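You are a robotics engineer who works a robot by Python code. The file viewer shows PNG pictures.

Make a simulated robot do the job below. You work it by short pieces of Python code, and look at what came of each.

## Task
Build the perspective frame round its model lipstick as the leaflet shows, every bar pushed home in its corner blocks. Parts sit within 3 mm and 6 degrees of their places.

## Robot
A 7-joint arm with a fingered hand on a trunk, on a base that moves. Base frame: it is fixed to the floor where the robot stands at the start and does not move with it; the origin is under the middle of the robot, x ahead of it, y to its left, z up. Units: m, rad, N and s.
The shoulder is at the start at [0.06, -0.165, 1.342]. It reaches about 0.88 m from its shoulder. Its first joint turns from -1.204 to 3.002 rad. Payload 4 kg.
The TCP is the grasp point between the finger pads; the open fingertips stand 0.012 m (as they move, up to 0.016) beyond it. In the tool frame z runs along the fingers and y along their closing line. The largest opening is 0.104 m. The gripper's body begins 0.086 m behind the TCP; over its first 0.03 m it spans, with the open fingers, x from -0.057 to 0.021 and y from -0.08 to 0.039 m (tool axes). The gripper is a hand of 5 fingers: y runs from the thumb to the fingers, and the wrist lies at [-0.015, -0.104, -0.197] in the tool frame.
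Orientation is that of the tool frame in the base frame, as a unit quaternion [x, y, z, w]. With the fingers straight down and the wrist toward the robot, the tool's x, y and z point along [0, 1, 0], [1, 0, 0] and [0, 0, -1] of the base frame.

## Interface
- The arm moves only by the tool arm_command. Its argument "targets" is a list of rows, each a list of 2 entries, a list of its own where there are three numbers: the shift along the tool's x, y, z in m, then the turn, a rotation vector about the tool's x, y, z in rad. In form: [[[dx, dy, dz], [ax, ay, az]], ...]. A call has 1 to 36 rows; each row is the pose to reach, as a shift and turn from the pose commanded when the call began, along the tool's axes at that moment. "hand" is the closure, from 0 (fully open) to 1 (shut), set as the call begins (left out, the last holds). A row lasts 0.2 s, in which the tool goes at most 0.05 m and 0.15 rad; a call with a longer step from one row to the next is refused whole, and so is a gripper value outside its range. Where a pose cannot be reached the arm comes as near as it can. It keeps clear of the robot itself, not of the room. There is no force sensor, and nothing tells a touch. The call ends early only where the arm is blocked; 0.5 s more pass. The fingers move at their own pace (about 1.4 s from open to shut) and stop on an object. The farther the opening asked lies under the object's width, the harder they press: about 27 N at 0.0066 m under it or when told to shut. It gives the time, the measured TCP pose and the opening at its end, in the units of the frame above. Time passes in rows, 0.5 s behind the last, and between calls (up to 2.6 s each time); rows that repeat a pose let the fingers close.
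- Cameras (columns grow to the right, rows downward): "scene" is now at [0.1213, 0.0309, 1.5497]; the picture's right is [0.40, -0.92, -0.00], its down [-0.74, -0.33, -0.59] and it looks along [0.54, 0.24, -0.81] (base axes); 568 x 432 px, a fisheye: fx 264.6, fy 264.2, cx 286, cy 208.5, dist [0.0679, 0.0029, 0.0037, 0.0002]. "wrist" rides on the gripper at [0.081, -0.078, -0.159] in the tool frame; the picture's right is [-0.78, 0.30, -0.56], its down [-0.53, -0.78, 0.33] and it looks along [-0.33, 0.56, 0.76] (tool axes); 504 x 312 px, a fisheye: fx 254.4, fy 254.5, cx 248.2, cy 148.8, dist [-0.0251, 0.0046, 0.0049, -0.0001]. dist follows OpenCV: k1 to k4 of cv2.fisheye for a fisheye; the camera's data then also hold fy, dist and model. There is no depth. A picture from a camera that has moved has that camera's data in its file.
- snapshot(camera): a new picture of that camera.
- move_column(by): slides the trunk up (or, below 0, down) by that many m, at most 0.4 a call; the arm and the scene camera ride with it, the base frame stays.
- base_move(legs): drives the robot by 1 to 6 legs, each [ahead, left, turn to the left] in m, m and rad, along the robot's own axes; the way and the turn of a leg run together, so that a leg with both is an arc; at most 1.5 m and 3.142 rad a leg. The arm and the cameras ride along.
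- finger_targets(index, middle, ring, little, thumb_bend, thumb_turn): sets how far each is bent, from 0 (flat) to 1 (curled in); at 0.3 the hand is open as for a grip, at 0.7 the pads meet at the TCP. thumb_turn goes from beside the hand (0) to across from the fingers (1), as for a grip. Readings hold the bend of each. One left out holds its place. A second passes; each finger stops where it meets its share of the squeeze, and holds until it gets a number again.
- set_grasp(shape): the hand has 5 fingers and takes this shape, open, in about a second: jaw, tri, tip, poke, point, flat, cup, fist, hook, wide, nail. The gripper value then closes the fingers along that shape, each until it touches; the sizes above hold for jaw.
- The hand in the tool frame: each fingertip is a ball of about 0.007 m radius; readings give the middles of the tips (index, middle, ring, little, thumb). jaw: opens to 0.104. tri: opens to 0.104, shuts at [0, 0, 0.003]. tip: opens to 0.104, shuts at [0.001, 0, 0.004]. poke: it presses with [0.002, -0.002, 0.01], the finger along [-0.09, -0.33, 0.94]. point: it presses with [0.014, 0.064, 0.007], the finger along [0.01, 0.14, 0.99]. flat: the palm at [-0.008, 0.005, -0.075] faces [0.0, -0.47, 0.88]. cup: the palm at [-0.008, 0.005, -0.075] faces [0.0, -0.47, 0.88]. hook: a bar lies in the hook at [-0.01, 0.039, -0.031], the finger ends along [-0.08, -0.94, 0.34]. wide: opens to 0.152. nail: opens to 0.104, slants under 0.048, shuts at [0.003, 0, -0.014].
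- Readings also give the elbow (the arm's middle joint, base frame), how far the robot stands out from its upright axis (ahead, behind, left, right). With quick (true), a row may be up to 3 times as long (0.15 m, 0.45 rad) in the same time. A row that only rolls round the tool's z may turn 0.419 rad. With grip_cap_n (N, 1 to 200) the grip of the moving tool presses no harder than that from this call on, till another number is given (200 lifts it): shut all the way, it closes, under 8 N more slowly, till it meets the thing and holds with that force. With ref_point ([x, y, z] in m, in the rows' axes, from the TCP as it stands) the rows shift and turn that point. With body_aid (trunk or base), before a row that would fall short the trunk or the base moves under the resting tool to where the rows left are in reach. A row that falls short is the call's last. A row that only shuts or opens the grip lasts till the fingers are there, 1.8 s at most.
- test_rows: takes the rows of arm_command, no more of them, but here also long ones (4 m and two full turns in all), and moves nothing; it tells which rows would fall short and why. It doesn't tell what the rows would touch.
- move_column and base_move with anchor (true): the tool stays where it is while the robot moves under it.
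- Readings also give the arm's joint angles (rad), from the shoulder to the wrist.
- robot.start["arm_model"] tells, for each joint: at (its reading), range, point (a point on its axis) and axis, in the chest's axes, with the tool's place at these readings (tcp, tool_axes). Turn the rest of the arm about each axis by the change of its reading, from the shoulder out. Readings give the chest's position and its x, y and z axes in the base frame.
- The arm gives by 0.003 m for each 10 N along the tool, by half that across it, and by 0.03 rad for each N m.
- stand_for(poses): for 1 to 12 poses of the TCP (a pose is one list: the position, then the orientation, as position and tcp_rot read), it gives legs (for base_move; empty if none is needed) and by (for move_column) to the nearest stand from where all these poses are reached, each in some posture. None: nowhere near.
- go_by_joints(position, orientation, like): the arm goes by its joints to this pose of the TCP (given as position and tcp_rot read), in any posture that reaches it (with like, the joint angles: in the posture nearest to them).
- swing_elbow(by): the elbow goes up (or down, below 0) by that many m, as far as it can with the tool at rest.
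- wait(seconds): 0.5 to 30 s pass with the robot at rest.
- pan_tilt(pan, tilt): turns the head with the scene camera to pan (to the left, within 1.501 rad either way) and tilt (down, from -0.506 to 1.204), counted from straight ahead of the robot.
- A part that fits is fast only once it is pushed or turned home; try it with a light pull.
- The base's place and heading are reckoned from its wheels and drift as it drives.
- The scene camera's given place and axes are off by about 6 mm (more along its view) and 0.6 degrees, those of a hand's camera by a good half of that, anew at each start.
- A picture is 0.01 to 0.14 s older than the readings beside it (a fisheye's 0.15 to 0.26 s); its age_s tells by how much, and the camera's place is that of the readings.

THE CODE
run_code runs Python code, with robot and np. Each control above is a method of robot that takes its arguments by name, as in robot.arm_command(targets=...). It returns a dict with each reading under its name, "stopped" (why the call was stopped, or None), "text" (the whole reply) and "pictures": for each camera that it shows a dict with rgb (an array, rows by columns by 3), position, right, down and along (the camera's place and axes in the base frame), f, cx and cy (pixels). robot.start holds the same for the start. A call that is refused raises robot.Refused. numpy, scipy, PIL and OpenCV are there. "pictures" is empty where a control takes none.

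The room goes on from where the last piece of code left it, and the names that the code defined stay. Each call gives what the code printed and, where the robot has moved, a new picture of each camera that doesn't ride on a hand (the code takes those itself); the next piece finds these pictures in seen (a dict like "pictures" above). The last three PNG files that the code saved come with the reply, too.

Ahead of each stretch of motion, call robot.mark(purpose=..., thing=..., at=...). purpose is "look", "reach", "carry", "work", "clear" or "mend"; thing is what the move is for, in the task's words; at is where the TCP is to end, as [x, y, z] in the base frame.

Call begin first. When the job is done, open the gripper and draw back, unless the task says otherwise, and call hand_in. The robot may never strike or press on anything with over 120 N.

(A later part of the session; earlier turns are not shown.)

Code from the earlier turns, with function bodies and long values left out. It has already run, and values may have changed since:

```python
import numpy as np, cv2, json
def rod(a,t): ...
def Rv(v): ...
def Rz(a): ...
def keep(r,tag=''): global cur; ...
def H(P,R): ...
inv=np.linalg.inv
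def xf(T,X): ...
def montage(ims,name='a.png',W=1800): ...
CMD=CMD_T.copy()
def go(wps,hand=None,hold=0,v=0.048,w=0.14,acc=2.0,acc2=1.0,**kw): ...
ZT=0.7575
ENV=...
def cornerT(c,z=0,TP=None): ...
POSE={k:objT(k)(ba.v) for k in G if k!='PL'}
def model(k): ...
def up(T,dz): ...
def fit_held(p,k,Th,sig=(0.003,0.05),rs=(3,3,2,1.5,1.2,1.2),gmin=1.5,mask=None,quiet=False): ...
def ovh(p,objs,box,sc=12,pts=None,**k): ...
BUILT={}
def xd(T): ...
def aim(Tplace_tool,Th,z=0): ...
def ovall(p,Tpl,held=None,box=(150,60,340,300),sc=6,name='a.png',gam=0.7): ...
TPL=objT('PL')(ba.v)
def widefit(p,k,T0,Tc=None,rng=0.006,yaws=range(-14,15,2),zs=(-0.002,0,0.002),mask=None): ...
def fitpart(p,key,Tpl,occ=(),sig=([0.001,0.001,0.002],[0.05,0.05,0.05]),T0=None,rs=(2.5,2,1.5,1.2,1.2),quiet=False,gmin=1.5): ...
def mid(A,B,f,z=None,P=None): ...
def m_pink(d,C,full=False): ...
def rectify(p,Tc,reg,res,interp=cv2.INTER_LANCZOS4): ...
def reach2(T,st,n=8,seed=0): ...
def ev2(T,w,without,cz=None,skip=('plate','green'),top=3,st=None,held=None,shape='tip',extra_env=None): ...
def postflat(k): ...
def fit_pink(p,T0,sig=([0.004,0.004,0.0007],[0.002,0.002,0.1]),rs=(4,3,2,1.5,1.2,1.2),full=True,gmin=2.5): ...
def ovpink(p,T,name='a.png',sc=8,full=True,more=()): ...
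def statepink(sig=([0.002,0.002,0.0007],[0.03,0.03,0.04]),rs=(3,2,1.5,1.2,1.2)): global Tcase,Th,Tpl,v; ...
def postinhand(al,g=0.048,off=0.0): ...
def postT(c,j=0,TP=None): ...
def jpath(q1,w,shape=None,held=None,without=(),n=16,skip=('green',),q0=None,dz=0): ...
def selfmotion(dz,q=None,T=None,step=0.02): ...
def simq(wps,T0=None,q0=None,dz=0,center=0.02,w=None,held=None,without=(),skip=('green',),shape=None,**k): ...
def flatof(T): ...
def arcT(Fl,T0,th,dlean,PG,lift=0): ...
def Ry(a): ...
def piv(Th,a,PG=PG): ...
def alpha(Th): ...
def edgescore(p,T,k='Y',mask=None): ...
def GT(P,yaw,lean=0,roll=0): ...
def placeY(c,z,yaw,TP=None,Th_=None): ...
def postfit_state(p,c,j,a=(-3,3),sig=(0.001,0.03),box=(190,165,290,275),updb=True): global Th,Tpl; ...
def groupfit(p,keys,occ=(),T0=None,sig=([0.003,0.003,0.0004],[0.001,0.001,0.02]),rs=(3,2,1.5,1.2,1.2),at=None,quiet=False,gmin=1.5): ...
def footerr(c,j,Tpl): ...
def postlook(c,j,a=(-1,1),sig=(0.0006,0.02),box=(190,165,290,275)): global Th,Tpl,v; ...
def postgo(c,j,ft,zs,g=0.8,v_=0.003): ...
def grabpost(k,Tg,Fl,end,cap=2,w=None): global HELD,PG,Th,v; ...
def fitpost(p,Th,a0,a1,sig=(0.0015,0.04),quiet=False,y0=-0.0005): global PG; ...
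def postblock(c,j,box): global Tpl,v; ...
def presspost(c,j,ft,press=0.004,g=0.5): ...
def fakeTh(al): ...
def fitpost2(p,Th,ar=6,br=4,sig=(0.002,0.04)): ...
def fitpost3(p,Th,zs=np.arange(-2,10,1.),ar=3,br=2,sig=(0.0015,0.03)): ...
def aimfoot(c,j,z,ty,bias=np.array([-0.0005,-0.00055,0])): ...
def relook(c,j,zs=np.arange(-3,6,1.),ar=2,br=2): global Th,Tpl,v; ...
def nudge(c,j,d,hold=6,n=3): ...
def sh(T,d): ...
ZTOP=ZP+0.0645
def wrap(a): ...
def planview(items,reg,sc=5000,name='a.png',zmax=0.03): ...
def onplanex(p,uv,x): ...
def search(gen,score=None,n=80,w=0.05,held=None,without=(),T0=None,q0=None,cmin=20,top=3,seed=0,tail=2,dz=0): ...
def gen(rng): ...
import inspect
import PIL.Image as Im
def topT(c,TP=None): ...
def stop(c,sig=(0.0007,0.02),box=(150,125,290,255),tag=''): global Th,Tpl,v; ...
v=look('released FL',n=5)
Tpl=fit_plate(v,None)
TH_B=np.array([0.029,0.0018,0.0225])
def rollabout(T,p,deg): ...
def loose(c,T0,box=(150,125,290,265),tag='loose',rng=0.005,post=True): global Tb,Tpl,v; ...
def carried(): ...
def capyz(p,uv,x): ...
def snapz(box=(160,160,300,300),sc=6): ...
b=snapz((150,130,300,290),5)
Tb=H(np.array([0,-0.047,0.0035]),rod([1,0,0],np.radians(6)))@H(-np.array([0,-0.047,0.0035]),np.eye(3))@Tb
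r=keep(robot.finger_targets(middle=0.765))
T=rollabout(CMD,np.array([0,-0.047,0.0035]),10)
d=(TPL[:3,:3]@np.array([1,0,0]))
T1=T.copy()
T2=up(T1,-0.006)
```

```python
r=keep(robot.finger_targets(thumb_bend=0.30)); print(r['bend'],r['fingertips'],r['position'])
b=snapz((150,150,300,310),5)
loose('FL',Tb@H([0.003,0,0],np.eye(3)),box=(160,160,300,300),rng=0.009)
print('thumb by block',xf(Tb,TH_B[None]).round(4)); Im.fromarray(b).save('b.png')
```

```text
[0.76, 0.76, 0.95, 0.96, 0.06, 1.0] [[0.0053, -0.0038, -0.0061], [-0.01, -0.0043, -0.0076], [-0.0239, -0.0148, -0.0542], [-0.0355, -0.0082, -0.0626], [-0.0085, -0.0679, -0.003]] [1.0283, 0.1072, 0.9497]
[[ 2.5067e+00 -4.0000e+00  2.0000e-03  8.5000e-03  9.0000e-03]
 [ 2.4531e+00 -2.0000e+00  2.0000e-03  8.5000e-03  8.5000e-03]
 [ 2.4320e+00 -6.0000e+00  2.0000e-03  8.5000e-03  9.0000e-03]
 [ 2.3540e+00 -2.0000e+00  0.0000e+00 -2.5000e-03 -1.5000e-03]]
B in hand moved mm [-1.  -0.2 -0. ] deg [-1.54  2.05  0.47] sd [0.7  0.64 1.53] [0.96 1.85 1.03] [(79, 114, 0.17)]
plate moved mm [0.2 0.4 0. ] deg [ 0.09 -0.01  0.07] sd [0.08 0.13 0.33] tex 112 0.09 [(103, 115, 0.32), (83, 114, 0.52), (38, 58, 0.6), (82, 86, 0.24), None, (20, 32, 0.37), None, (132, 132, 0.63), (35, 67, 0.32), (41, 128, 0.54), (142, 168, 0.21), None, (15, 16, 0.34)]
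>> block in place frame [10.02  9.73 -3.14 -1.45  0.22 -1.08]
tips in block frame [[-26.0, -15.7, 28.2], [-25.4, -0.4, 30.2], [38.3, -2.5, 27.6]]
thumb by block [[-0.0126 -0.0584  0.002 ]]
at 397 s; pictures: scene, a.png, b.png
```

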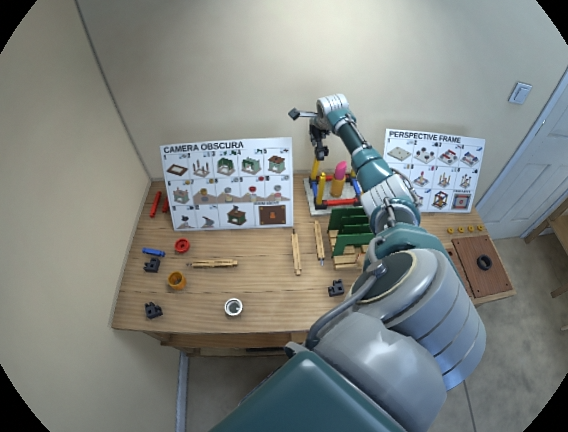

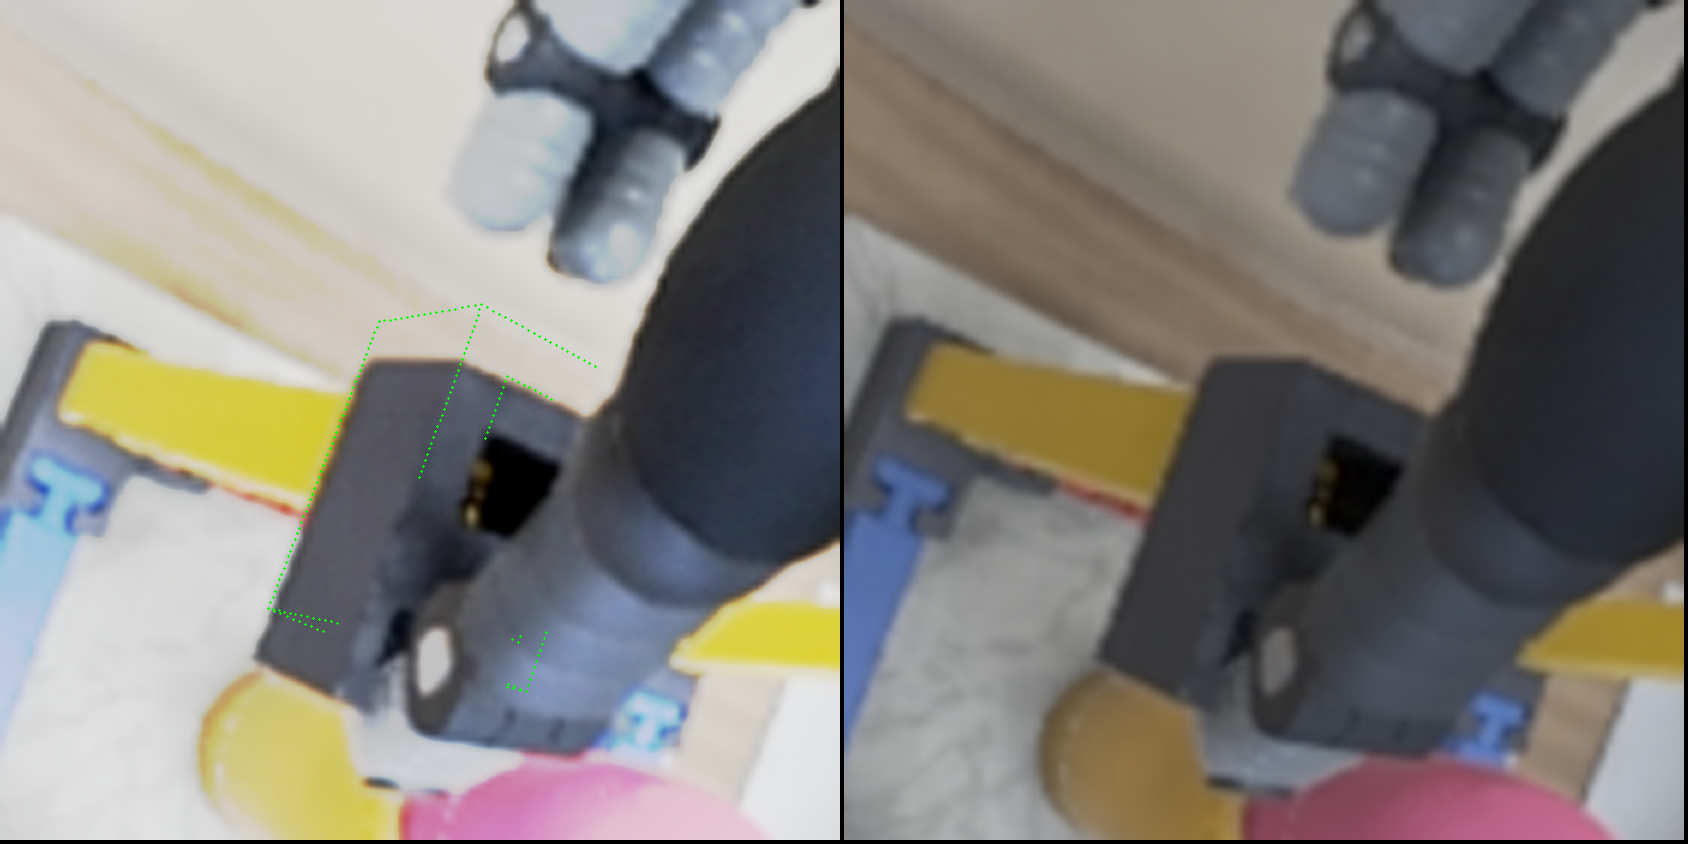

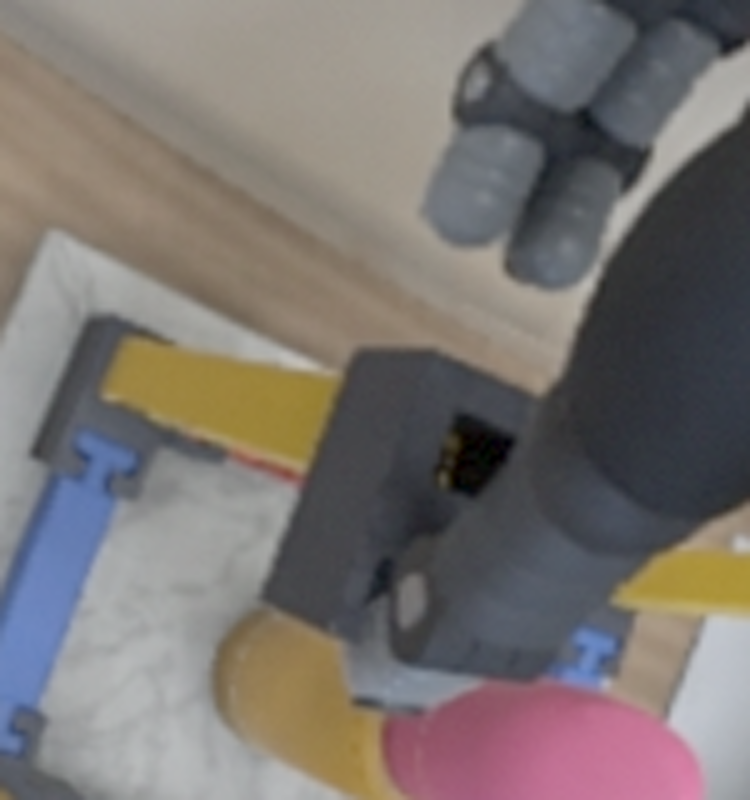

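```python
res=[]
Tc0=carried()
for ay in (0,6,12):
  for ax in (-5,0,5):
    T=Tc0@H(TH_B,Rv(np.radians([ax,ay,0])))@H(-TH_B,np.eye(3))
    import io,contextlib
    with contextlib.redirect_stdout(io.StringIO()):
        T=widefit(v,'B',T,rng=0.006,yaws=range(-6,7,3),zs=(-0.003,0,0.003))
        T=fit_held(v,'B',T,gmin=1.0,sig=(0.003,0.08))
    res.append((edgescore(v,T,'B'),T))
res.sort(key=lambda r:-r[0])
for s,T in res[:4]: print(round(s,2),xd(inv(topT('FL',Tpl))@T).round(1).tolist(),(xf(inv(T),np.array(cur['fingertips']))*1000).round(1)[4].tolist())
Tb=res[0][1]
Tl=fitpart(v,'BFL',Tpl,[(Tb,model('B')[1])])
for k in ('UBleft','RBfar','BNL'): fitpart(v,k,Tpl,[(Tb,model('B')[1])])
box=(130,170,310,312)
montage([ovh(v,[(Tb,*model('B')),(Tl,*model('B'))],box,6)],'a.png')
s=robot.snapshot(camera='scene')['pictures']['scene']
Im.fromarray(cv2.resize(s['rgb'][105:215,285:385],None,fx=8,fy=8,interpolation=cv2.INTER_CUBIC)).save('b.png')
```

```text
3.68 [16.8, 6.6, 4.0, 0.6, 5.4, 1.6] [29.5, -0.0, 23.3]
3.68 [16.8, 6.6, 3.9, 0.4, 5.3, 1.6] [29.5, -0.1, 23.4]
3.68 [16.8, 6.6, 4.0, 0.4, 5.4, 1.6] [29.5, -0.1, 23.3]
3.68 [16.8, 6.5, 4.1, 0.4, 5.6, 1.7] [29.5, -0.1, 23.3]
BFL vs BUILT [-0.41  0.07  1.21 -2.39  4.5   0.75] sd [0.23 0.33 1.25] [0.65 0.58 0.34] [(104, 111, 0.17)]
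UBleft vs BUILT [ 0.63  0.26  0.16 -2.09  1.35  0.18] sd [0.36 0.28 0.91] [0.77 1.87 0.55] [(133, 134, 0.12)]
RBfar vs BUILT [ 0.07  0.    0.12 -1.43  0.16  0.96] sd [0.96 0.71 1.94] [1.47 2.47 1.07] [(13, 21, 0.12)]
BNL vs BUILT [ 0.18 -0.36 -0.42 -1.14 -0.04 -0.1 ] sd [0.37 0.31 1.59] [0.61 0.6  0.44] [(85, 86, 0.19)]
at 397 s; pictures: a.png, b.png
```

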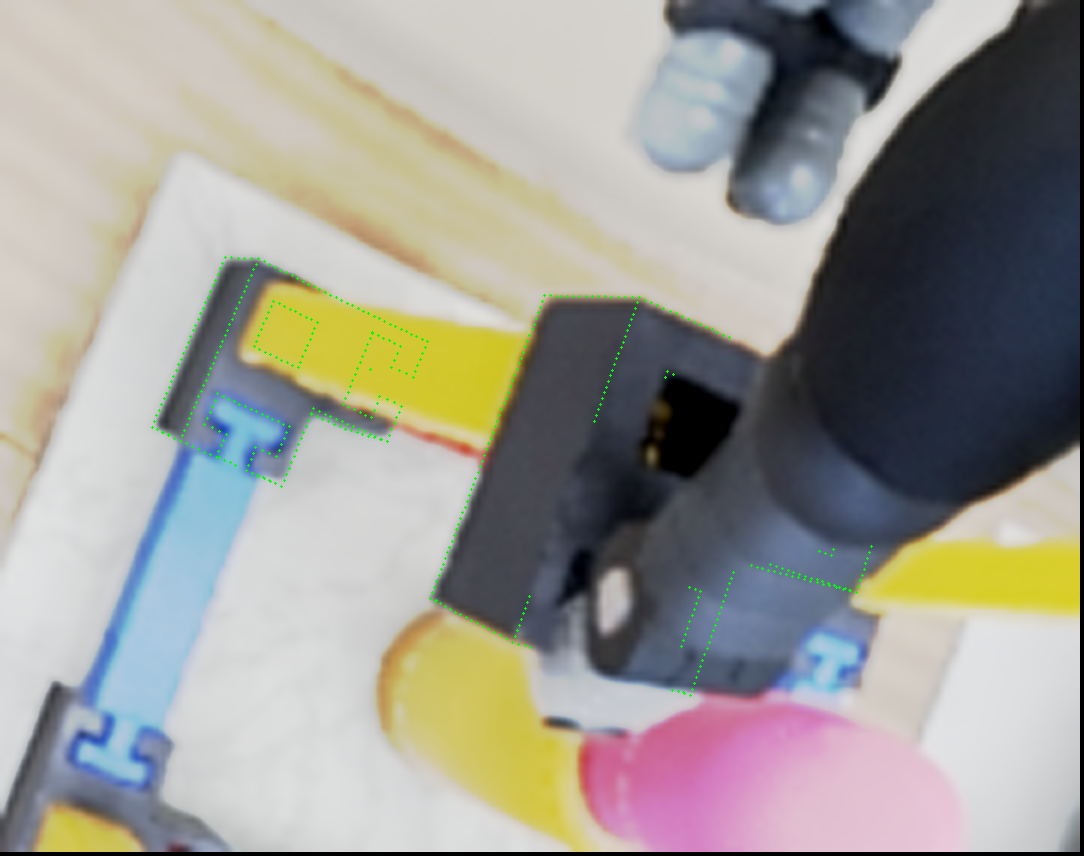

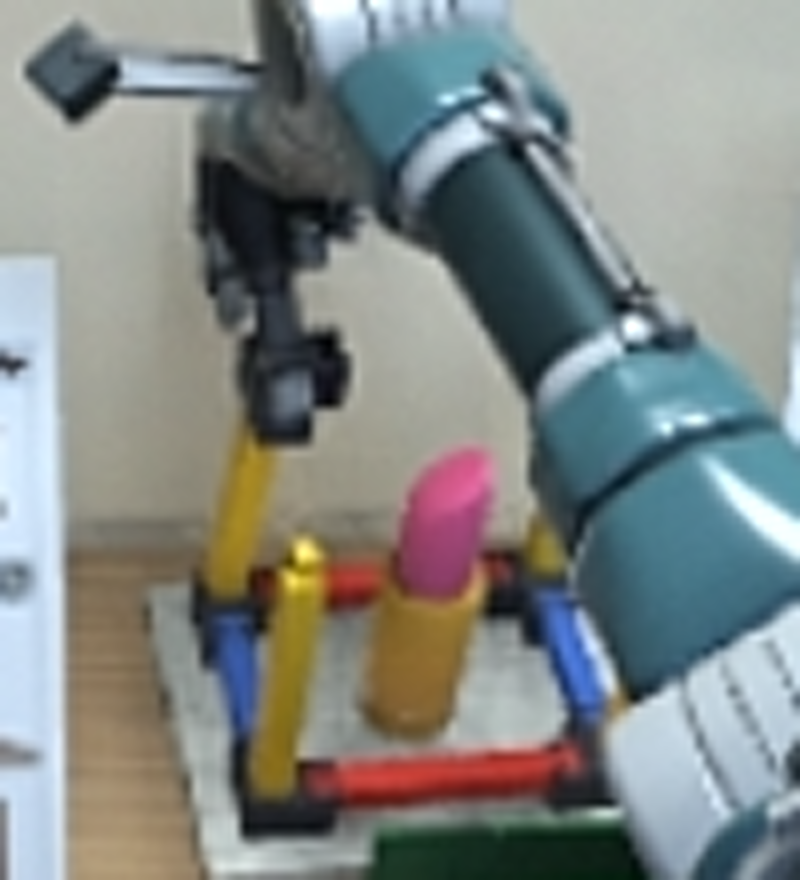

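```python
robot.mark(purpose='mend',thing='stand the post upright and take the stuck corner block off it',at=up(CMD,0.03)[:3,3].tolist())
T=rollabout(CMD,np.array([0,-0.068,-0.003]),-2); T=up(T,0.0035); T[:3,3]+=d*0.002
go([T],v=0.004,w=0.05,acc=0.5,acc2=0.5)
r=keep(robot.finger_targets(index=0.70,middle=0.70)); print(r['bend'],r['fingertips'])
r=keep(robot.finger_targets(thumb_bend=0.46)); print(r['bend'],r['fingertips'],r['position'])
b=snapz((140,150,300,310),5)
Tb=Tb@H(TH_B,Rv(np.radians([0,-4,0])))@H(-TH_B,np.eye(3))
loose('FL',carried(),box=(150,150,300,290),rng=0.008)
print('thumb by block',xf(Tb,TH_B[None]).round(4)); Im.fromarray(b).save('b.png')
```

```text
t 397.9 P [1.0283, 0.1071, 0.9558] yaw 6.0 z [ 0.001 -0.001 -1.   ] w 0.051 q [0.492, 0.885, 0.054, 1.038, 0.565, -1.094, 0.258] elb [0.6158, -0.0076, 1.1237] chest z 1.3001  
   meas-cmd mm [-2.9  1.2 -1.1] deg [-0.18  0.13 -0.22]
[0.7, 0.7, 0.95, 0.96, 0.06, 1.0] [[0.0059, 0.0062, 0.0036], [-0.0109, 0.0065, 0.0035], [-0.0239, -0.0148, -0.0542], [-0.0355, -0.0082, -0.0626], [-0.0091, -0.069, -0.0039]]
[0.69, 0.7, 0.95, 0.96, 0.16, 1.0] [[0.006, 0.0072, 0.004], [-0.0109, 0.0065, 0.0035], [-0.0239, -0.0148, -0.0542], [-0.0355, -0.0082, -0.0626], [-0.0077, -0.0686, -0.0022]] [1.0282, 0.1068, 0.9563]
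[[ 3.6403e+00  2.0000e+00  0.0000e+00 -1.5000e-03  5.0000e-04]
 [ 3.6276e+00  0.0000e+00 -2.0000e-03 -2.0000e-03  1.5000e-03]
 [ 3.6209e+00  0.0000e+00  0.0000e+00 -1.5000e-03  1.0000e-03]
 [ 3.5865e+00  2.0000e+00 -2.0000e-03 -2.0000e-03  1.5000e-03]]
B in hand moved mm [-0.   0.4 -0. ] deg [ 0.53 -0.24 -2.2 ] sd [0.16 0.22 0.53] [0.53 0.42 0.43] [(125, 142, 0.15)]
plate moved mm [-0.3  0.4  0.1] deg [ 0.09 -0.03  0.17] sd [0.08 0.13 0.33] tex 98 0.11 [(97, 108, 0.25), (79, 114, 0.57), (43, 64, 0.31), (71, 71, 0.25), None, (15, 35, 0.34), None, (130, 132, 0.78), (34, 60, 0.41), (45, 130, 0.7), (157, 170, 0.24), None, (5, 5, 0.29)]
>> block in place frame [16.17  5.45  6.2   1.16  2.9   1.51]
tips in block frame [[-45.4, -8.7, 12.5], [-43.8, 8.2, 12.8], [30.6, 1.2, 22.4]]
thumb by block [[-0.0082 -0.067  -0.0024]]
at 400 s; pictures: scene, a.png, b.png
```

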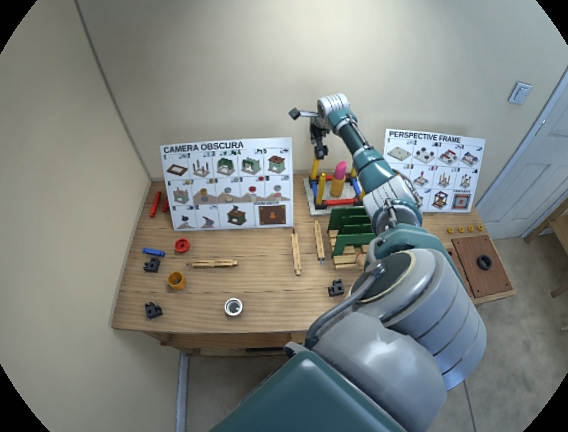

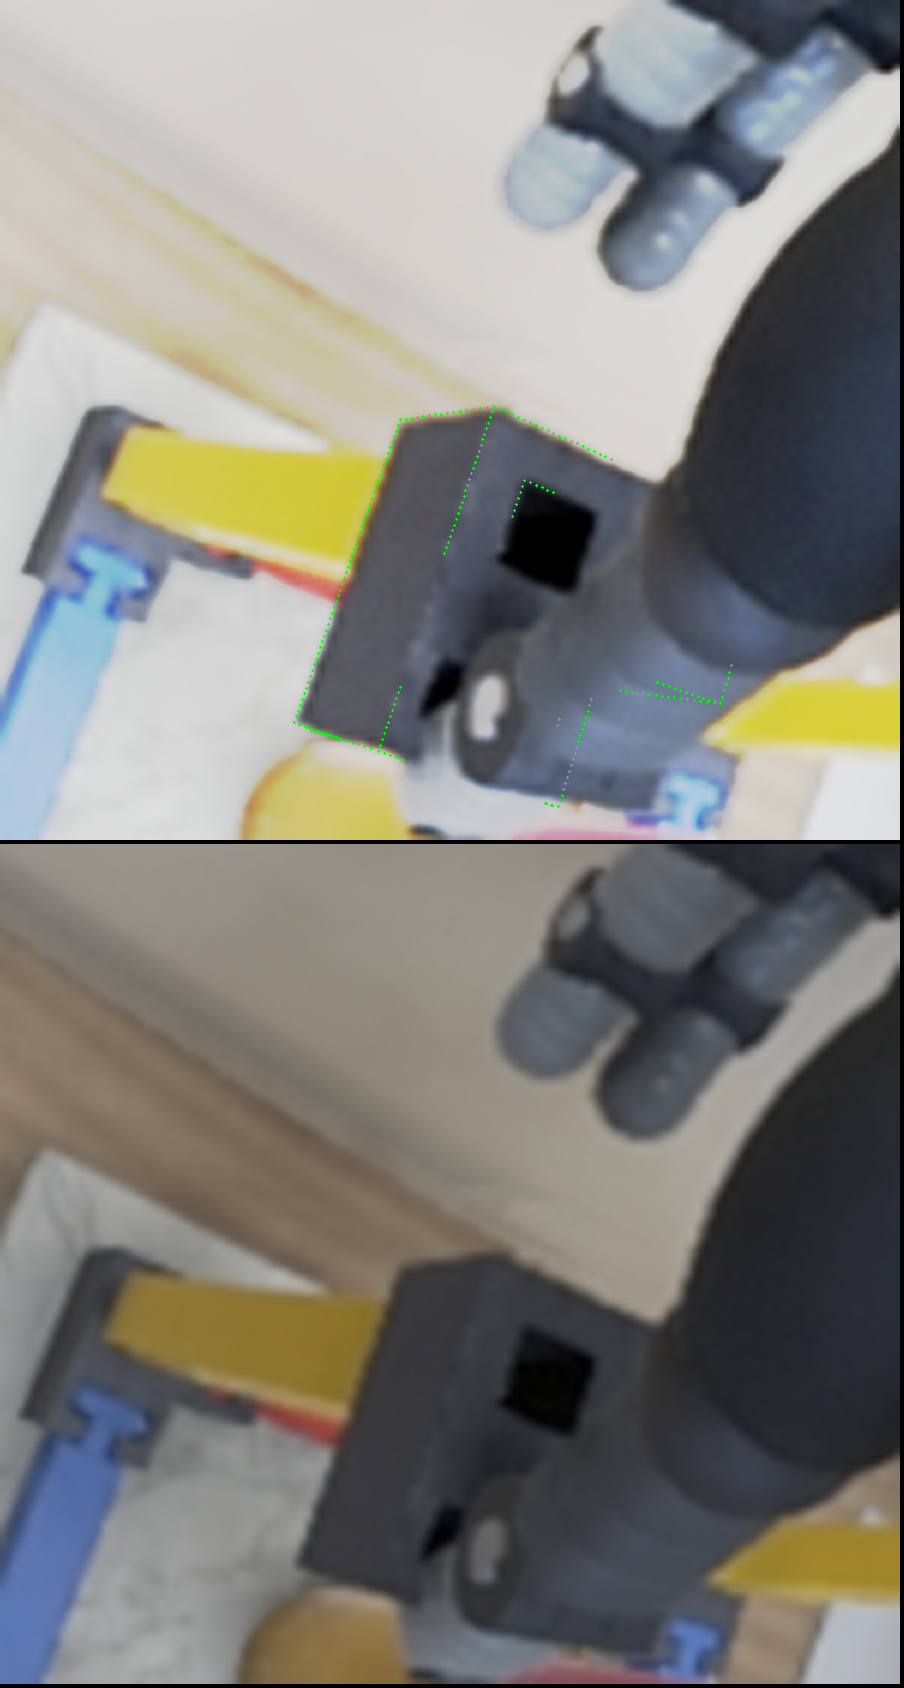

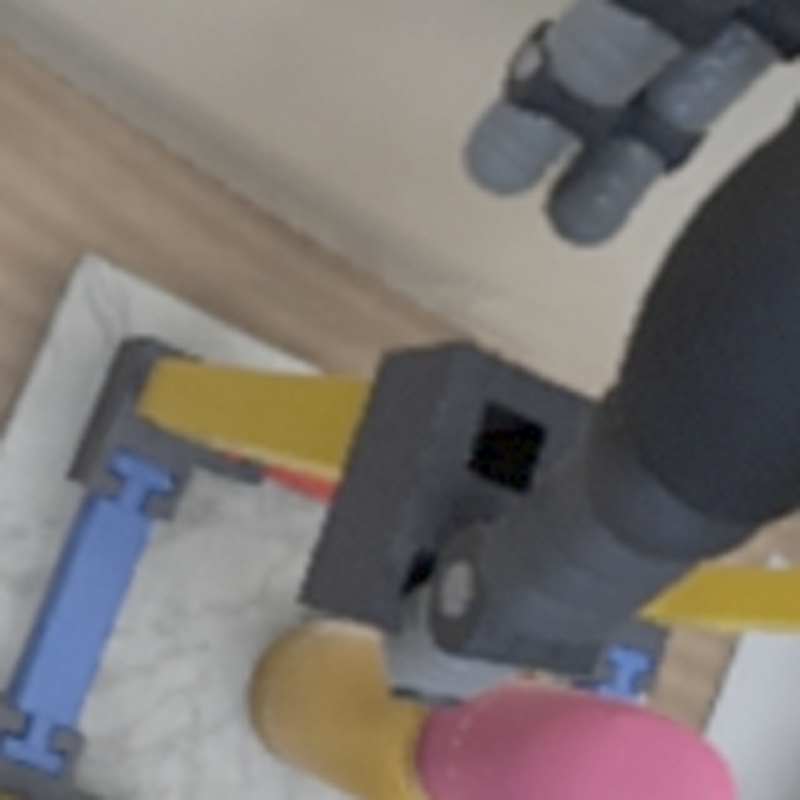

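```python
r=keep(robot.finger_targets(thumb_bend=0.47)); print(r['bend'],r['fingertips'],r['position'],r['text'][:300])
b=snapz((140,150,300,310),5); Im.fromarray(b).save('b.png')
```

```text
[0.69, 0.7, 0.95, 0.96, 0.34, 1.0] [[0.006, 0.0072, 0.004], [-0.0109, 0.0065, 0.0035], [-0.0239, -0.0148, -0.0542], [-0.0355, -0.0082, -0.0626], [-0.0058, -0.0614, 0.0008]] [1.0278, 0.1074, 0.956] t: 401.5
position: [1.0278, 0.1074, 0.956]
tcp_rot: [0.667, 0.745, -0.001, 0.001]
gripper_width: 0.0542
shape: fingers
bend: [0.69, 0.7, 0.95, 0.96, 0.34, 1.0]
fingertips: [[0.006, 0.0072, 0.004], [-0.0109, 0.0065, 0.0035], [-0.0239, -0.0148, -0.0542], [-0.0355, -0.0082, -0.0626], [-0.0058, -0.0614,
at 402 s; pictures: scene, b.png
```

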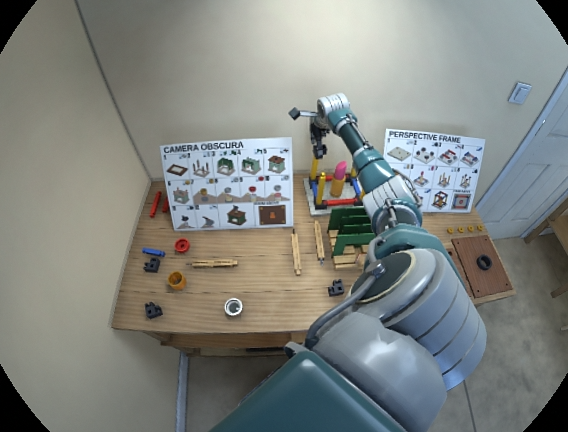

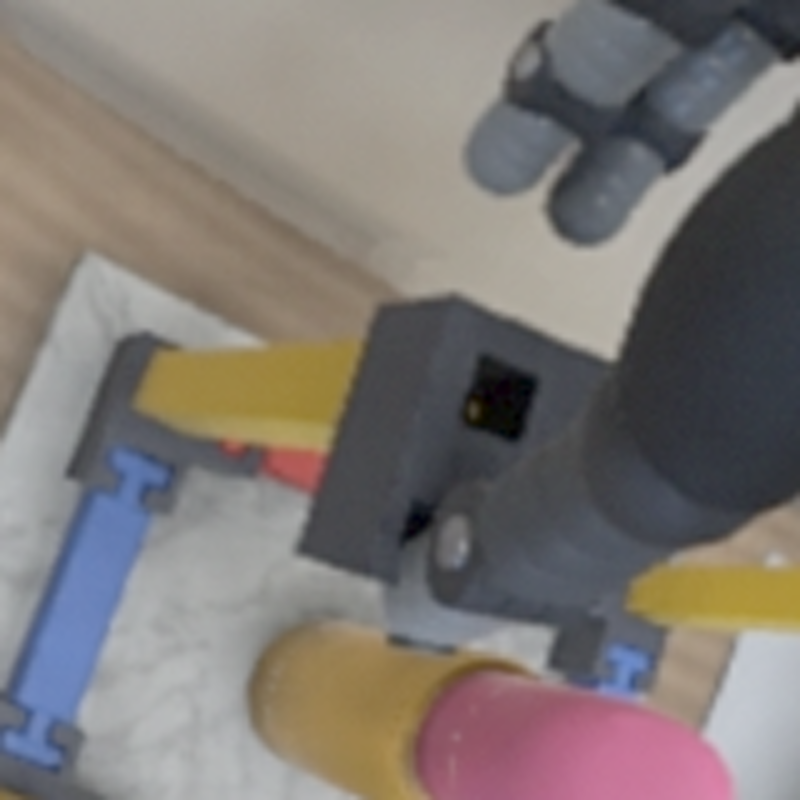

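```python
r=keep(robot.finger_targets(thumb_bend=0.50)); print(r['bend'],r['fingertips'],r['position'])
b=snapz((140,150,300,310),5); Im.fromarray(b).save('b.png')
loose('FL',carried(),box=(160,150,300,290),rng=0.008)
print('thumb by block',xf(Tb,TH_B[None]).round(4))
Tl=fitpart(v,'BFL',Tpl,[(Tb,model('B')[1])])
```

```text
[0.69, 0.7, 0.95, 0.96, 0.42, 1.0] [[0.006, 0.0072, 0.004], [-0.0109, 0.0065, 0.0035], [-0.0239, -0.0148, -0.0542], [-0.0355, -0.0082, -0.0626], [-0.003, -0.046, 0.0031]] [1.0288, 0.1061, 0.9582]
[[4.3554e+00 2.0000e+00 0.0000e+00 5.0000e-04 5.0000e-04]
 [4.3347e+00 0.0000e+00 2.0000e-03 1.0000e-03 0.0000e+00]
 [4.3263e+00 2.0000e+00 2.0000e-03 1.0000e-03 0.0000e+00]
 [4.3187e+00 0.0000e+00 0.0000e+00 5.0000e-04 1.0000e-03]]
B in hand moved mm [ 0.2  0.  -0.5] deg [-1.56 -1.21 -1.23] sd [0.2  0.22 0.47] [0.34 0.42 0.3 ] [(153, 166, 0.14)]
plate moved mm [ 0.9 -0.2  0.4] deg [ 0.11 -0.01  0.11] sd [0.07 0.12 0.29] tex 131 0.12 [(99, 110, 0.18), (89, 115, 0.33), (75, 79, 0.27), (73, 74, 0.27), None, (72, 75, 0.15), None, (131, 131, 0.23), (27, 60, 0.37), (77, 91, 0.41), (172, 185, 0.19), None, (4, 6, 0.3)]
>> block in place frame [-3.71  1.38  1.97 -0.21  1.74  2.38]
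tips in block frame [[-24.8, -5.2, 19.8], [-23.0, 11.6, 20.5], [28.8, 0.3, 22.4]]
thumb by block [[-0.0045 -0.0461  0.003 ]]
BFL vs BUILT [ 0.16 -0.12 -0.09 -0.6  -0.12  1.47] sd [0.29 0.33 1.32] [0.67 0.68 0.38] [(94, 113, 0.26)]
at 402 s; pictures: scene, b.png, a.png
```

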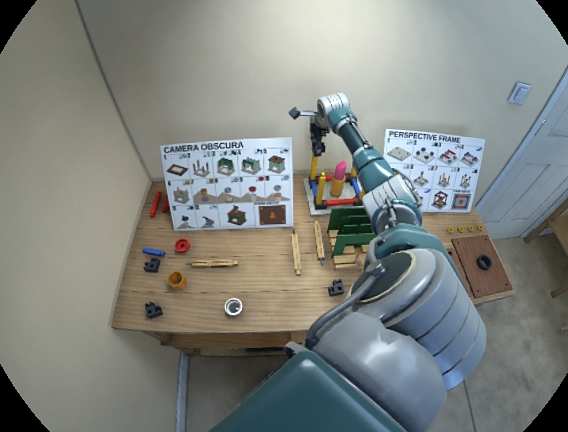

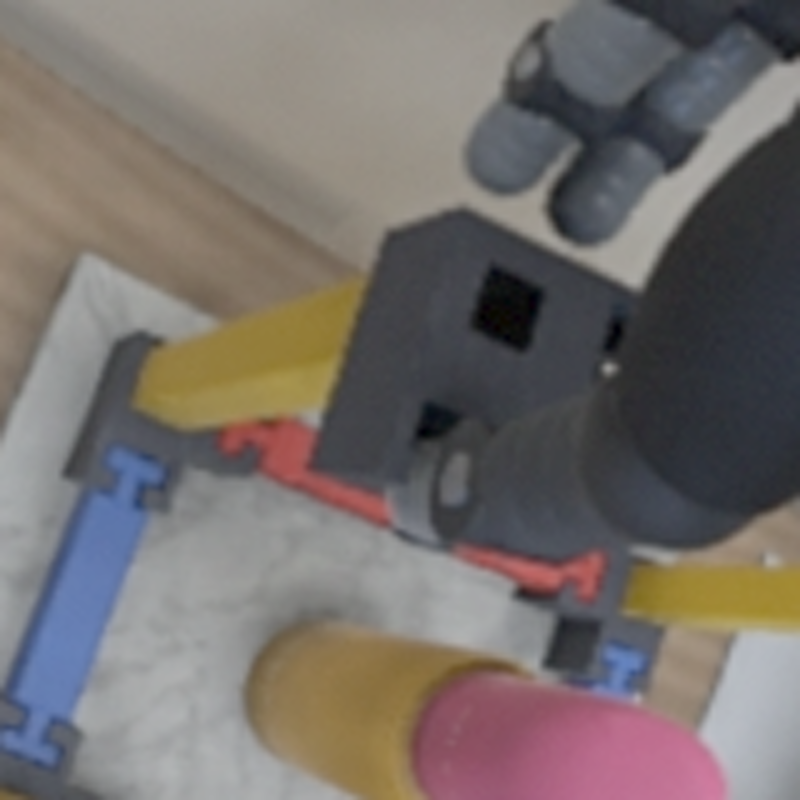

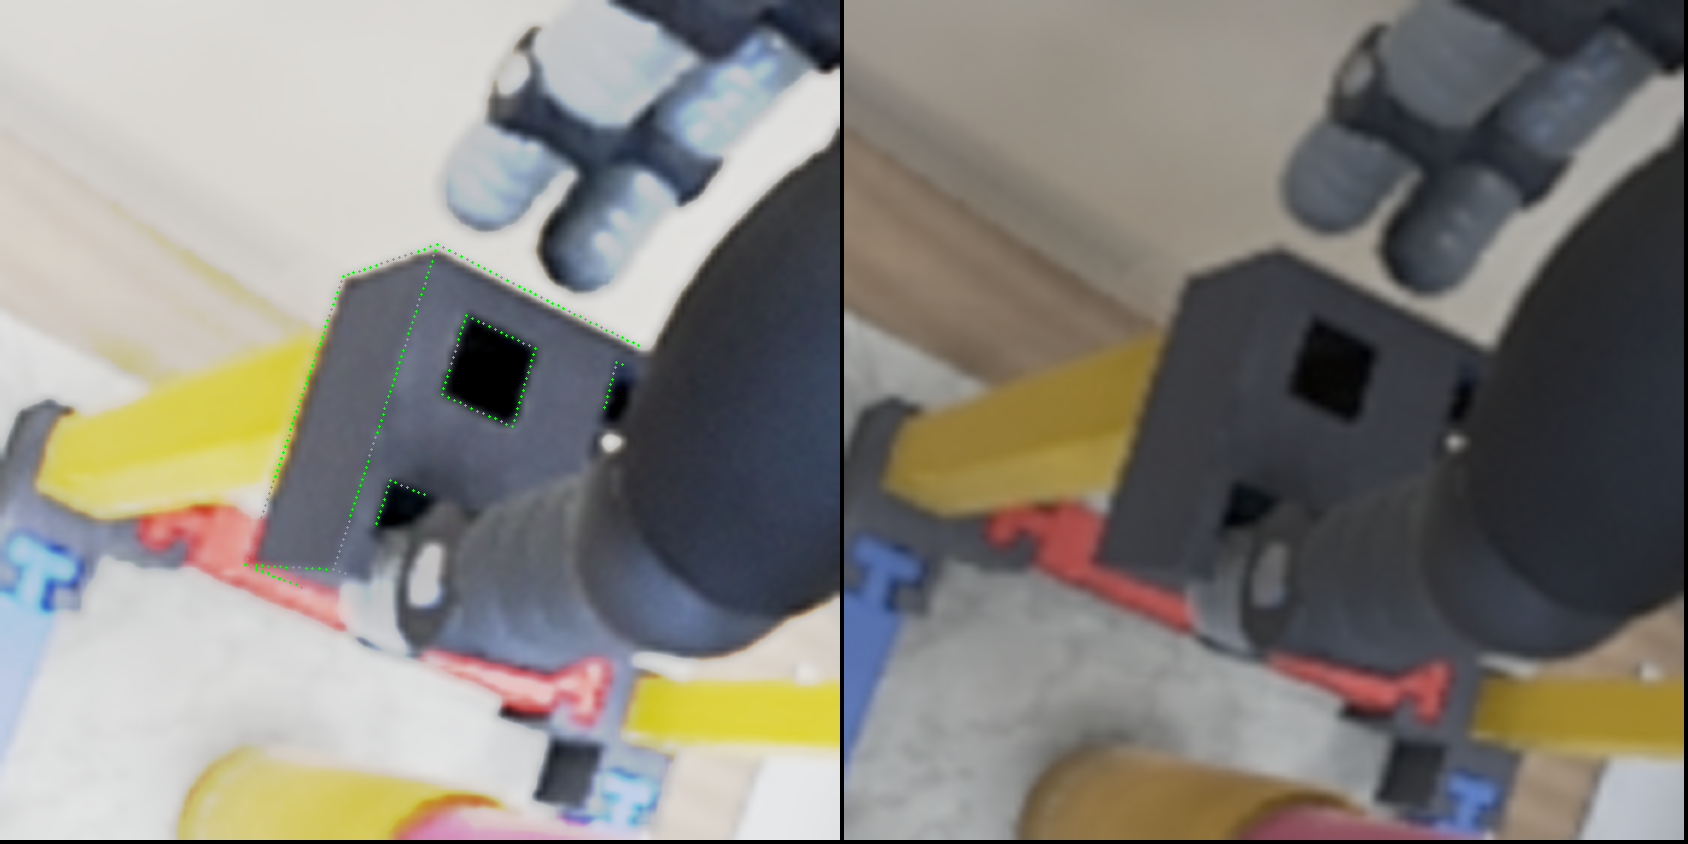

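```python
T=CMD.copy(); T[:3,3]-=d*0.0075; T[:3,3]+=TPL[:3,1]*0.001
go([T],v=0.005,acc=0.5,acc2=0.5)
r=keep(robot.finger_targets(thumb_bend=0.56,index=0.71,middle=0.71)); print(r['bend'],r['fingertips'],r['position'])
loose('FL',carried(),box=(160,150,300,290),rng=0.008)
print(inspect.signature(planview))
for k in ('lensA','lensB','wp1','wp2','wp3','wp4','orange','redcup','mirror','rack'): print(k,ENV[k][0][:3,3].round(3),ENV[k][1].round(3))
```

```text
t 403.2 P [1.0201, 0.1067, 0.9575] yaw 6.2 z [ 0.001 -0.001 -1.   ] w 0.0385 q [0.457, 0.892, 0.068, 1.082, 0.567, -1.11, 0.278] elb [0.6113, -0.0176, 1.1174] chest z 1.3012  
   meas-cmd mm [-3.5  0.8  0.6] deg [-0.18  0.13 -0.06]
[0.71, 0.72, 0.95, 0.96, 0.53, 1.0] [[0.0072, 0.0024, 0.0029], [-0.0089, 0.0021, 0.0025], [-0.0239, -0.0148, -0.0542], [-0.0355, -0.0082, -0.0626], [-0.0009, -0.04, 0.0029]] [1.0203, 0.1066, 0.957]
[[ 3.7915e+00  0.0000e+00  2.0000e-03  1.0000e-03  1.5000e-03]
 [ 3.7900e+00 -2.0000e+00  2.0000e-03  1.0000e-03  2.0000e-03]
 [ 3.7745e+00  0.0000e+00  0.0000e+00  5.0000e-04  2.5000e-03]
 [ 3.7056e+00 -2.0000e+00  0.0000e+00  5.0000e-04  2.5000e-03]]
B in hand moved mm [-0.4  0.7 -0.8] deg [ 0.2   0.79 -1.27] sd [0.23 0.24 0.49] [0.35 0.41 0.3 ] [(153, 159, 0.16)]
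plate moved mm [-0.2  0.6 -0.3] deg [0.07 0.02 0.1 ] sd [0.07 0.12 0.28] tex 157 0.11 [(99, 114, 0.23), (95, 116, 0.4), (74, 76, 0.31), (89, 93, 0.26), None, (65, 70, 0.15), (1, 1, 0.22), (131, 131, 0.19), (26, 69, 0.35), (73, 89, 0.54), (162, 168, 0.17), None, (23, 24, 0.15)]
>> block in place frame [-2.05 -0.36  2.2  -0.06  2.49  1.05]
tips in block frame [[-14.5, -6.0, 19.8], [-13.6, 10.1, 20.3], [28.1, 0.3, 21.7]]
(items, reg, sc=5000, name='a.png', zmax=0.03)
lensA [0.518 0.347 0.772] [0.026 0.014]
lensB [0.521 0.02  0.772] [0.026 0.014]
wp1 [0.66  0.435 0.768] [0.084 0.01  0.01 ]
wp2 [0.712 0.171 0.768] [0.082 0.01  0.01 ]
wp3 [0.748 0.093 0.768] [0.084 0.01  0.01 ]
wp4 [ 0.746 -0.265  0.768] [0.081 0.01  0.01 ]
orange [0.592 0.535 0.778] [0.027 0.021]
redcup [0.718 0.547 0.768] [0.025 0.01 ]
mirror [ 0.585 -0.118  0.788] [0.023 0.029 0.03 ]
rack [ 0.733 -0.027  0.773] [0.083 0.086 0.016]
at 404 s; pictures: scene, a.png
```

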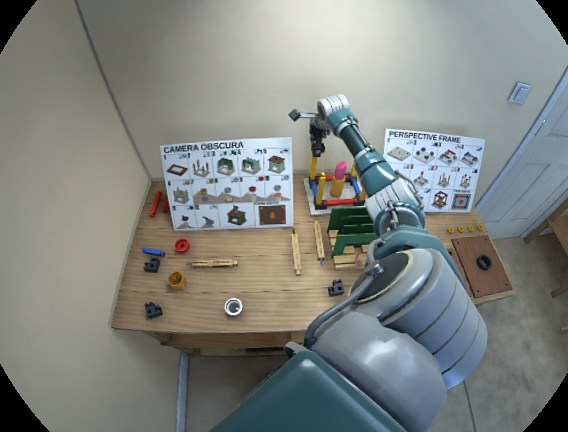

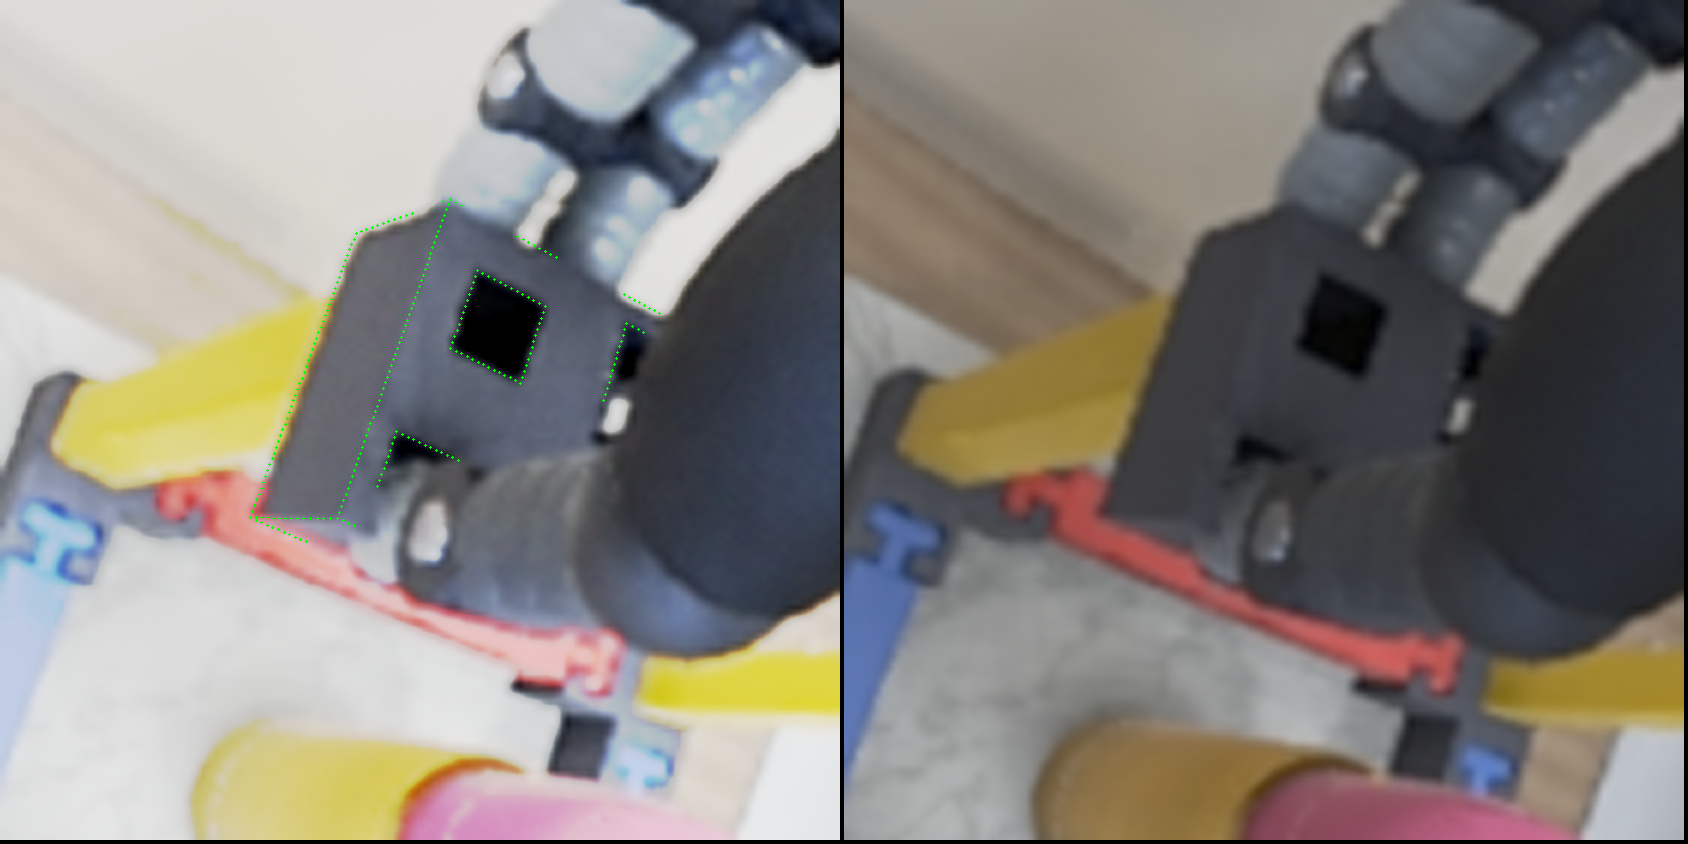

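```python
Th=Tb.copy()
pt=np.array([0,-0.02,0.003])
for P in ([0.68,0.26],[0.64,0.25],[0.60,0.22]):
  for yaw in (7,30,55):
    Tt=H([P[0],P[1],ZT],Rz(yaw+180))@inv(Th)
    hov=cornerT('FL',ZTOP+0.02)@inv(Th)
    wp=[hov,up(mid(hov,Tt,0.2,P=[0.94,0.10,0.992]),0),mid(hov,Tt,0.6,P=[0.76,0.12,0.975]),mid(hov,Tt,0.9,P=[Tt[0,3]+0.0,Tt[1,3]-0.03,0.88]),up(Tt,0.02),Tt]
    Tr=rollabout(Tt,np.array([0,-0.04,0.003]),-35)
    Q,E,M,C=simq(wp,center=0,w=0.03,held=('B',Th),without=('BTFL','YFL'),skip=('table',))
    Q2,E2,M2,C2=simq([Tr],T0=Tt,q0=Q[-1],center=0,w=0.03,without=('BTFL',),skip=())
    print(P,yaw,'marg %.2f %.2f'%(M.min(),M2.min()),'err %.0f'%(1e3*max(E.max(),E2.max())),C.min(),C2.tolist(),Q[-1].round(1),Q2[-1].round(1))
```

```text
Traceback (most recent call last):
  File "code311", line 9, in <module>
    Q,E,M,C=simq(wp,center=0,w=0.03,held=('B',Th),without=('BTFL','YFL'),skip=('table',))
            ~~~~^^^^^^^^^^^^^^^^^^^^^^^^^^^^^^^^^^^^^^^^^^^^^^^^^^^^^^^^^^^^^^^^^^^^^^^^^
  File "code183", line 5, in simq
    if w is not None: C.append(clearance(T,w,e,shape or cur['shape'],arm=xf(Tch,pts),skip=skip,top=1,extra=None if held is None else held_spheres(*held))[0][0])
                               ~~~~~~~~~^^^^^^^^^^^^^^^^^^^^^^^^^^^^^^^^^^^^^^^^^^^^^^^^^^^^^^^^^^^^^^^^^^^^^^^^^^^^^^^^^^^^^^^^^^^^^^^^^^^^^^^^^^^^^^^^^
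KeyError: 'fingers'
at 404 s; pictures: none, as the robot has not moved
```

```python
for P in ([0.68,0.26],[0.64,0.25],[0.60,0.22]):
  for yaw in (7,30,55):
    Tt=H([P[0],P[1],ZT],Rz(yaw+180))@inv(Th)
    hov=cornerT('FL',ZTOP+0.02)@inv(Th)
    wp=[hov,up(mid(hov,Tt,0.2,P=[0.94,0.10,0.992]),0),mid(hov,Tt,0.6,P=[0.76,0.12,0.975]),mid(hov,Tt,0.9,P=[Tt[0,3]+0.0,Tt[1,3]-0.03,0.88]),up(Tt,0.02),Tt]
    Tr=rollabout(Tt,np.array([0,-0.04,0.003]),-35)
    Q,E,M,C=simq(wp,center=0,w=0.03,held=('B',Th),without=('BTFL','YFL'),skip=('table',),shape='tri')
    Q2,E2,M2,C2=simq([Tr],T0=Tt,q0=Q[-1],center=0,w=0.03,without=('BTFL',),skip=(),shape='tri')
    print(P,yaw,'marg %.2f %.2f'%(M.min(),M2.min()),'err %.0f'%(1e3*max(E.max(),E2.max())),C.min(),C2.tolist(),Q[-1].round(1),Q2[-1].round(1))
```

```text
[0.68, 0.26] 7 marg 0.31 0.62 err 0 14 [12, 14, 16, 18, 20, 22, 23, 24] [-0.2  0.5 -0.2  1.9 -0.1 -1.3  1.1] [-0.4  0.3 -0.3  1.8 -1.1 -1.   1.6]
[0.68, 0.26] 30 marg 0.33 0.49 err 0 14 [12, 14, 16, 18, 20, 22, 23, 24] [-0.2  0.5 -0.1  1.9  0.1 -1.   0.6] [-0.5  0.1  0.1  1.9 -0.7 -0.3  0.8]
[0.68, 0.26] 55 marg 0.38 0.62 err 0 14 [12, 14, 16, 18, 20, 22, 23, 24] [-0.2  0.6 -0.1  1.8  0.5 -0.9  0.1] [-0.5  0.6 -0.   1.8  0.6 -0.  -0.1]
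[0.64, 0.25] 7 marg 0.24 0.54 err 0 15 [12, 14, 16, 18, 20, 22, 23, 24] [-0.3  0.4 -0.2  2.  -0.2 -1.3  1.1] [-0.5  0.3 -0.3  1.9 -1.2 -1.1  1.6]
[0.64, 0.25] 30 marg 0.26 0.40 err 0 15 [12, 14, 16, 18, 20, 22, 23, 24] [-0.3  0.5 -0.1  2.   0.1 -1.1  0.6] [-0.6 -0.   0.2  1.9 -0.8 -0.2  0.9]
[0.64, 0.25] 55 marg 0.30 0.52 err 0 15 [12, 14, 16, 18, 20, 22, 23, 24] [-0.3  0.5 -0.   1.9  0.4 -0.9  0.1] [-0.6  0.5  0.   1.9  0.4  0.  -0. ]
[0.6, 0.22] 7 marg 0.16 0.44 err 0 15 [12, 14, 16, 18, 20, 22, 23, 24] [-0.4  0.4 -0.1  2.1 -0.2 -1.2  1.1] [-0.6  0.2 -0.2  2.  -1.3 -1.   1.6]
[0.6, 0.22] 30 marg 0.17 0.28 err 0 14 [12, 14, 16, 18, 20, 22, 23, 24] [-0.5  0.4 -0.   2.1  0.  -1.   0.6] [-0.7 -0.1  0.2  2.  -0.7 -0.1  0.8]
[0.6, 0.22] 55 marg 0.22 0.37 err 0 14 [12, 14, 16, 18, 20, 22, 23, 24] [-0.5  0.5  0.   2.   0.4 -0.9  0.1] [-0.8  0.5  0.   1.9  0.5  0.1 -0.1]
at 404 s; pictures: none, as the robot has not moved
```

```python
Tq=topT('FL',Tpl)
go([(aim(Tq@H([-0.0003,0,0],Rv(np.radians([0,0.8,0.5]))),Th,0.004),0.002),(aim(Tq@H([-0.0003,0,0],Rv(np.radians([0,0.8,0.5]))),Th,0.032),0.006)],w=0.02,acc=0.5,acc2=0.5,hold=1)
BUILT.pop('BTFL'); POSE.pop('BTFL')
loose('FL',Th,box=(130,150,300,290),rng=0.004)
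Ty=fitpart(v,'YFL',Tpl,[(Tb,model('B')[1])],sig=([0.001,0.001,0.003],[0.03,0.03,0.05]))
Tl=fitpart(v,'BFL',Tpl,[(Tb,model('B')[1])])
ovall(v,Tpl,('B',Tb),box=(130,150,300,312),sc=6)
```

```text
t 406.3 P [1.0181, 0.1051, 0.9853] yaw 5.8 z [-0.025 -0.001 -1.   ] w 0.0279 q [0.494, 0.92, 0.068, 1.112, 0.585, -1.203, 0.281] elb [0.6188, -0.0169, 1.1297] chest z 1.3003  
   meas-cmd mm [-4.  -0.  -1.1] deg [0.11 0.   0.16]
[[ 3.7724e+00  2.0000e+00  0.0000e+00  1.5000e-03 -5.0000e-04]
 [ 3.7107e+00  2.0000e+00 -2.0000e-03  1.0000e-03  0.0000e+00]
 [ 3.7057e+00  2.0000e+00  2.0000e-03  2.5000e-03 -1.5000e-03]
 [ 3.6996e+00  0.0000e+00  0.0000e+00  1.5000e-03 -5.0000e-04]]
B in hand moved mm [-0.4  0.5 -0.4] deg [ 1.12  1.25 -0.69] sd [0.22 0.22 0.47] [0.36 0.42 0.29] [(161, 162, 0.14)]
plate moved mm [-0.8  0.4  2.2] deg [0.14 0.09 0.02] sd [0.07 0.12 0.3 ] tex 148 0.14 [(104, 120, 0.18), (80, 101, 0.35), (62, 66, 0.21), (98, 101, 0.33), (6, 6, 0.21), (46, 50, 0.15), (33, 33, 0.41), (113, 113, 0.2), (31, 80, 0.37), (90, 101, 0.22), (133, 142, 0.23), None, (41, 48, 0.22)]
>> block in place frame [ 1.68 -0.31 29.08  0.84  2.34  2.05]
tips in block frame [[-15.9, -5.2, 19.8], [-14.8, 10.8, 20.1], [26.6, 0.1, 22.6]]
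YFL vs BUILT [ 0.11  0.36 -0.23 -0.3   0.1   2.17] sd [0.5  0.4  1.77] [0.17 0.19 1.07] [(97, 101, 0.15)]
BFL vs BUILT [-0.13 -0.17  0.49 -0.12  3.11  1.98] sd [0.29 0.34 1.47] [0.76 0.67 0.43] [(87, 100, 0.23)]
at 406 s; pictures: scene, a.png
```

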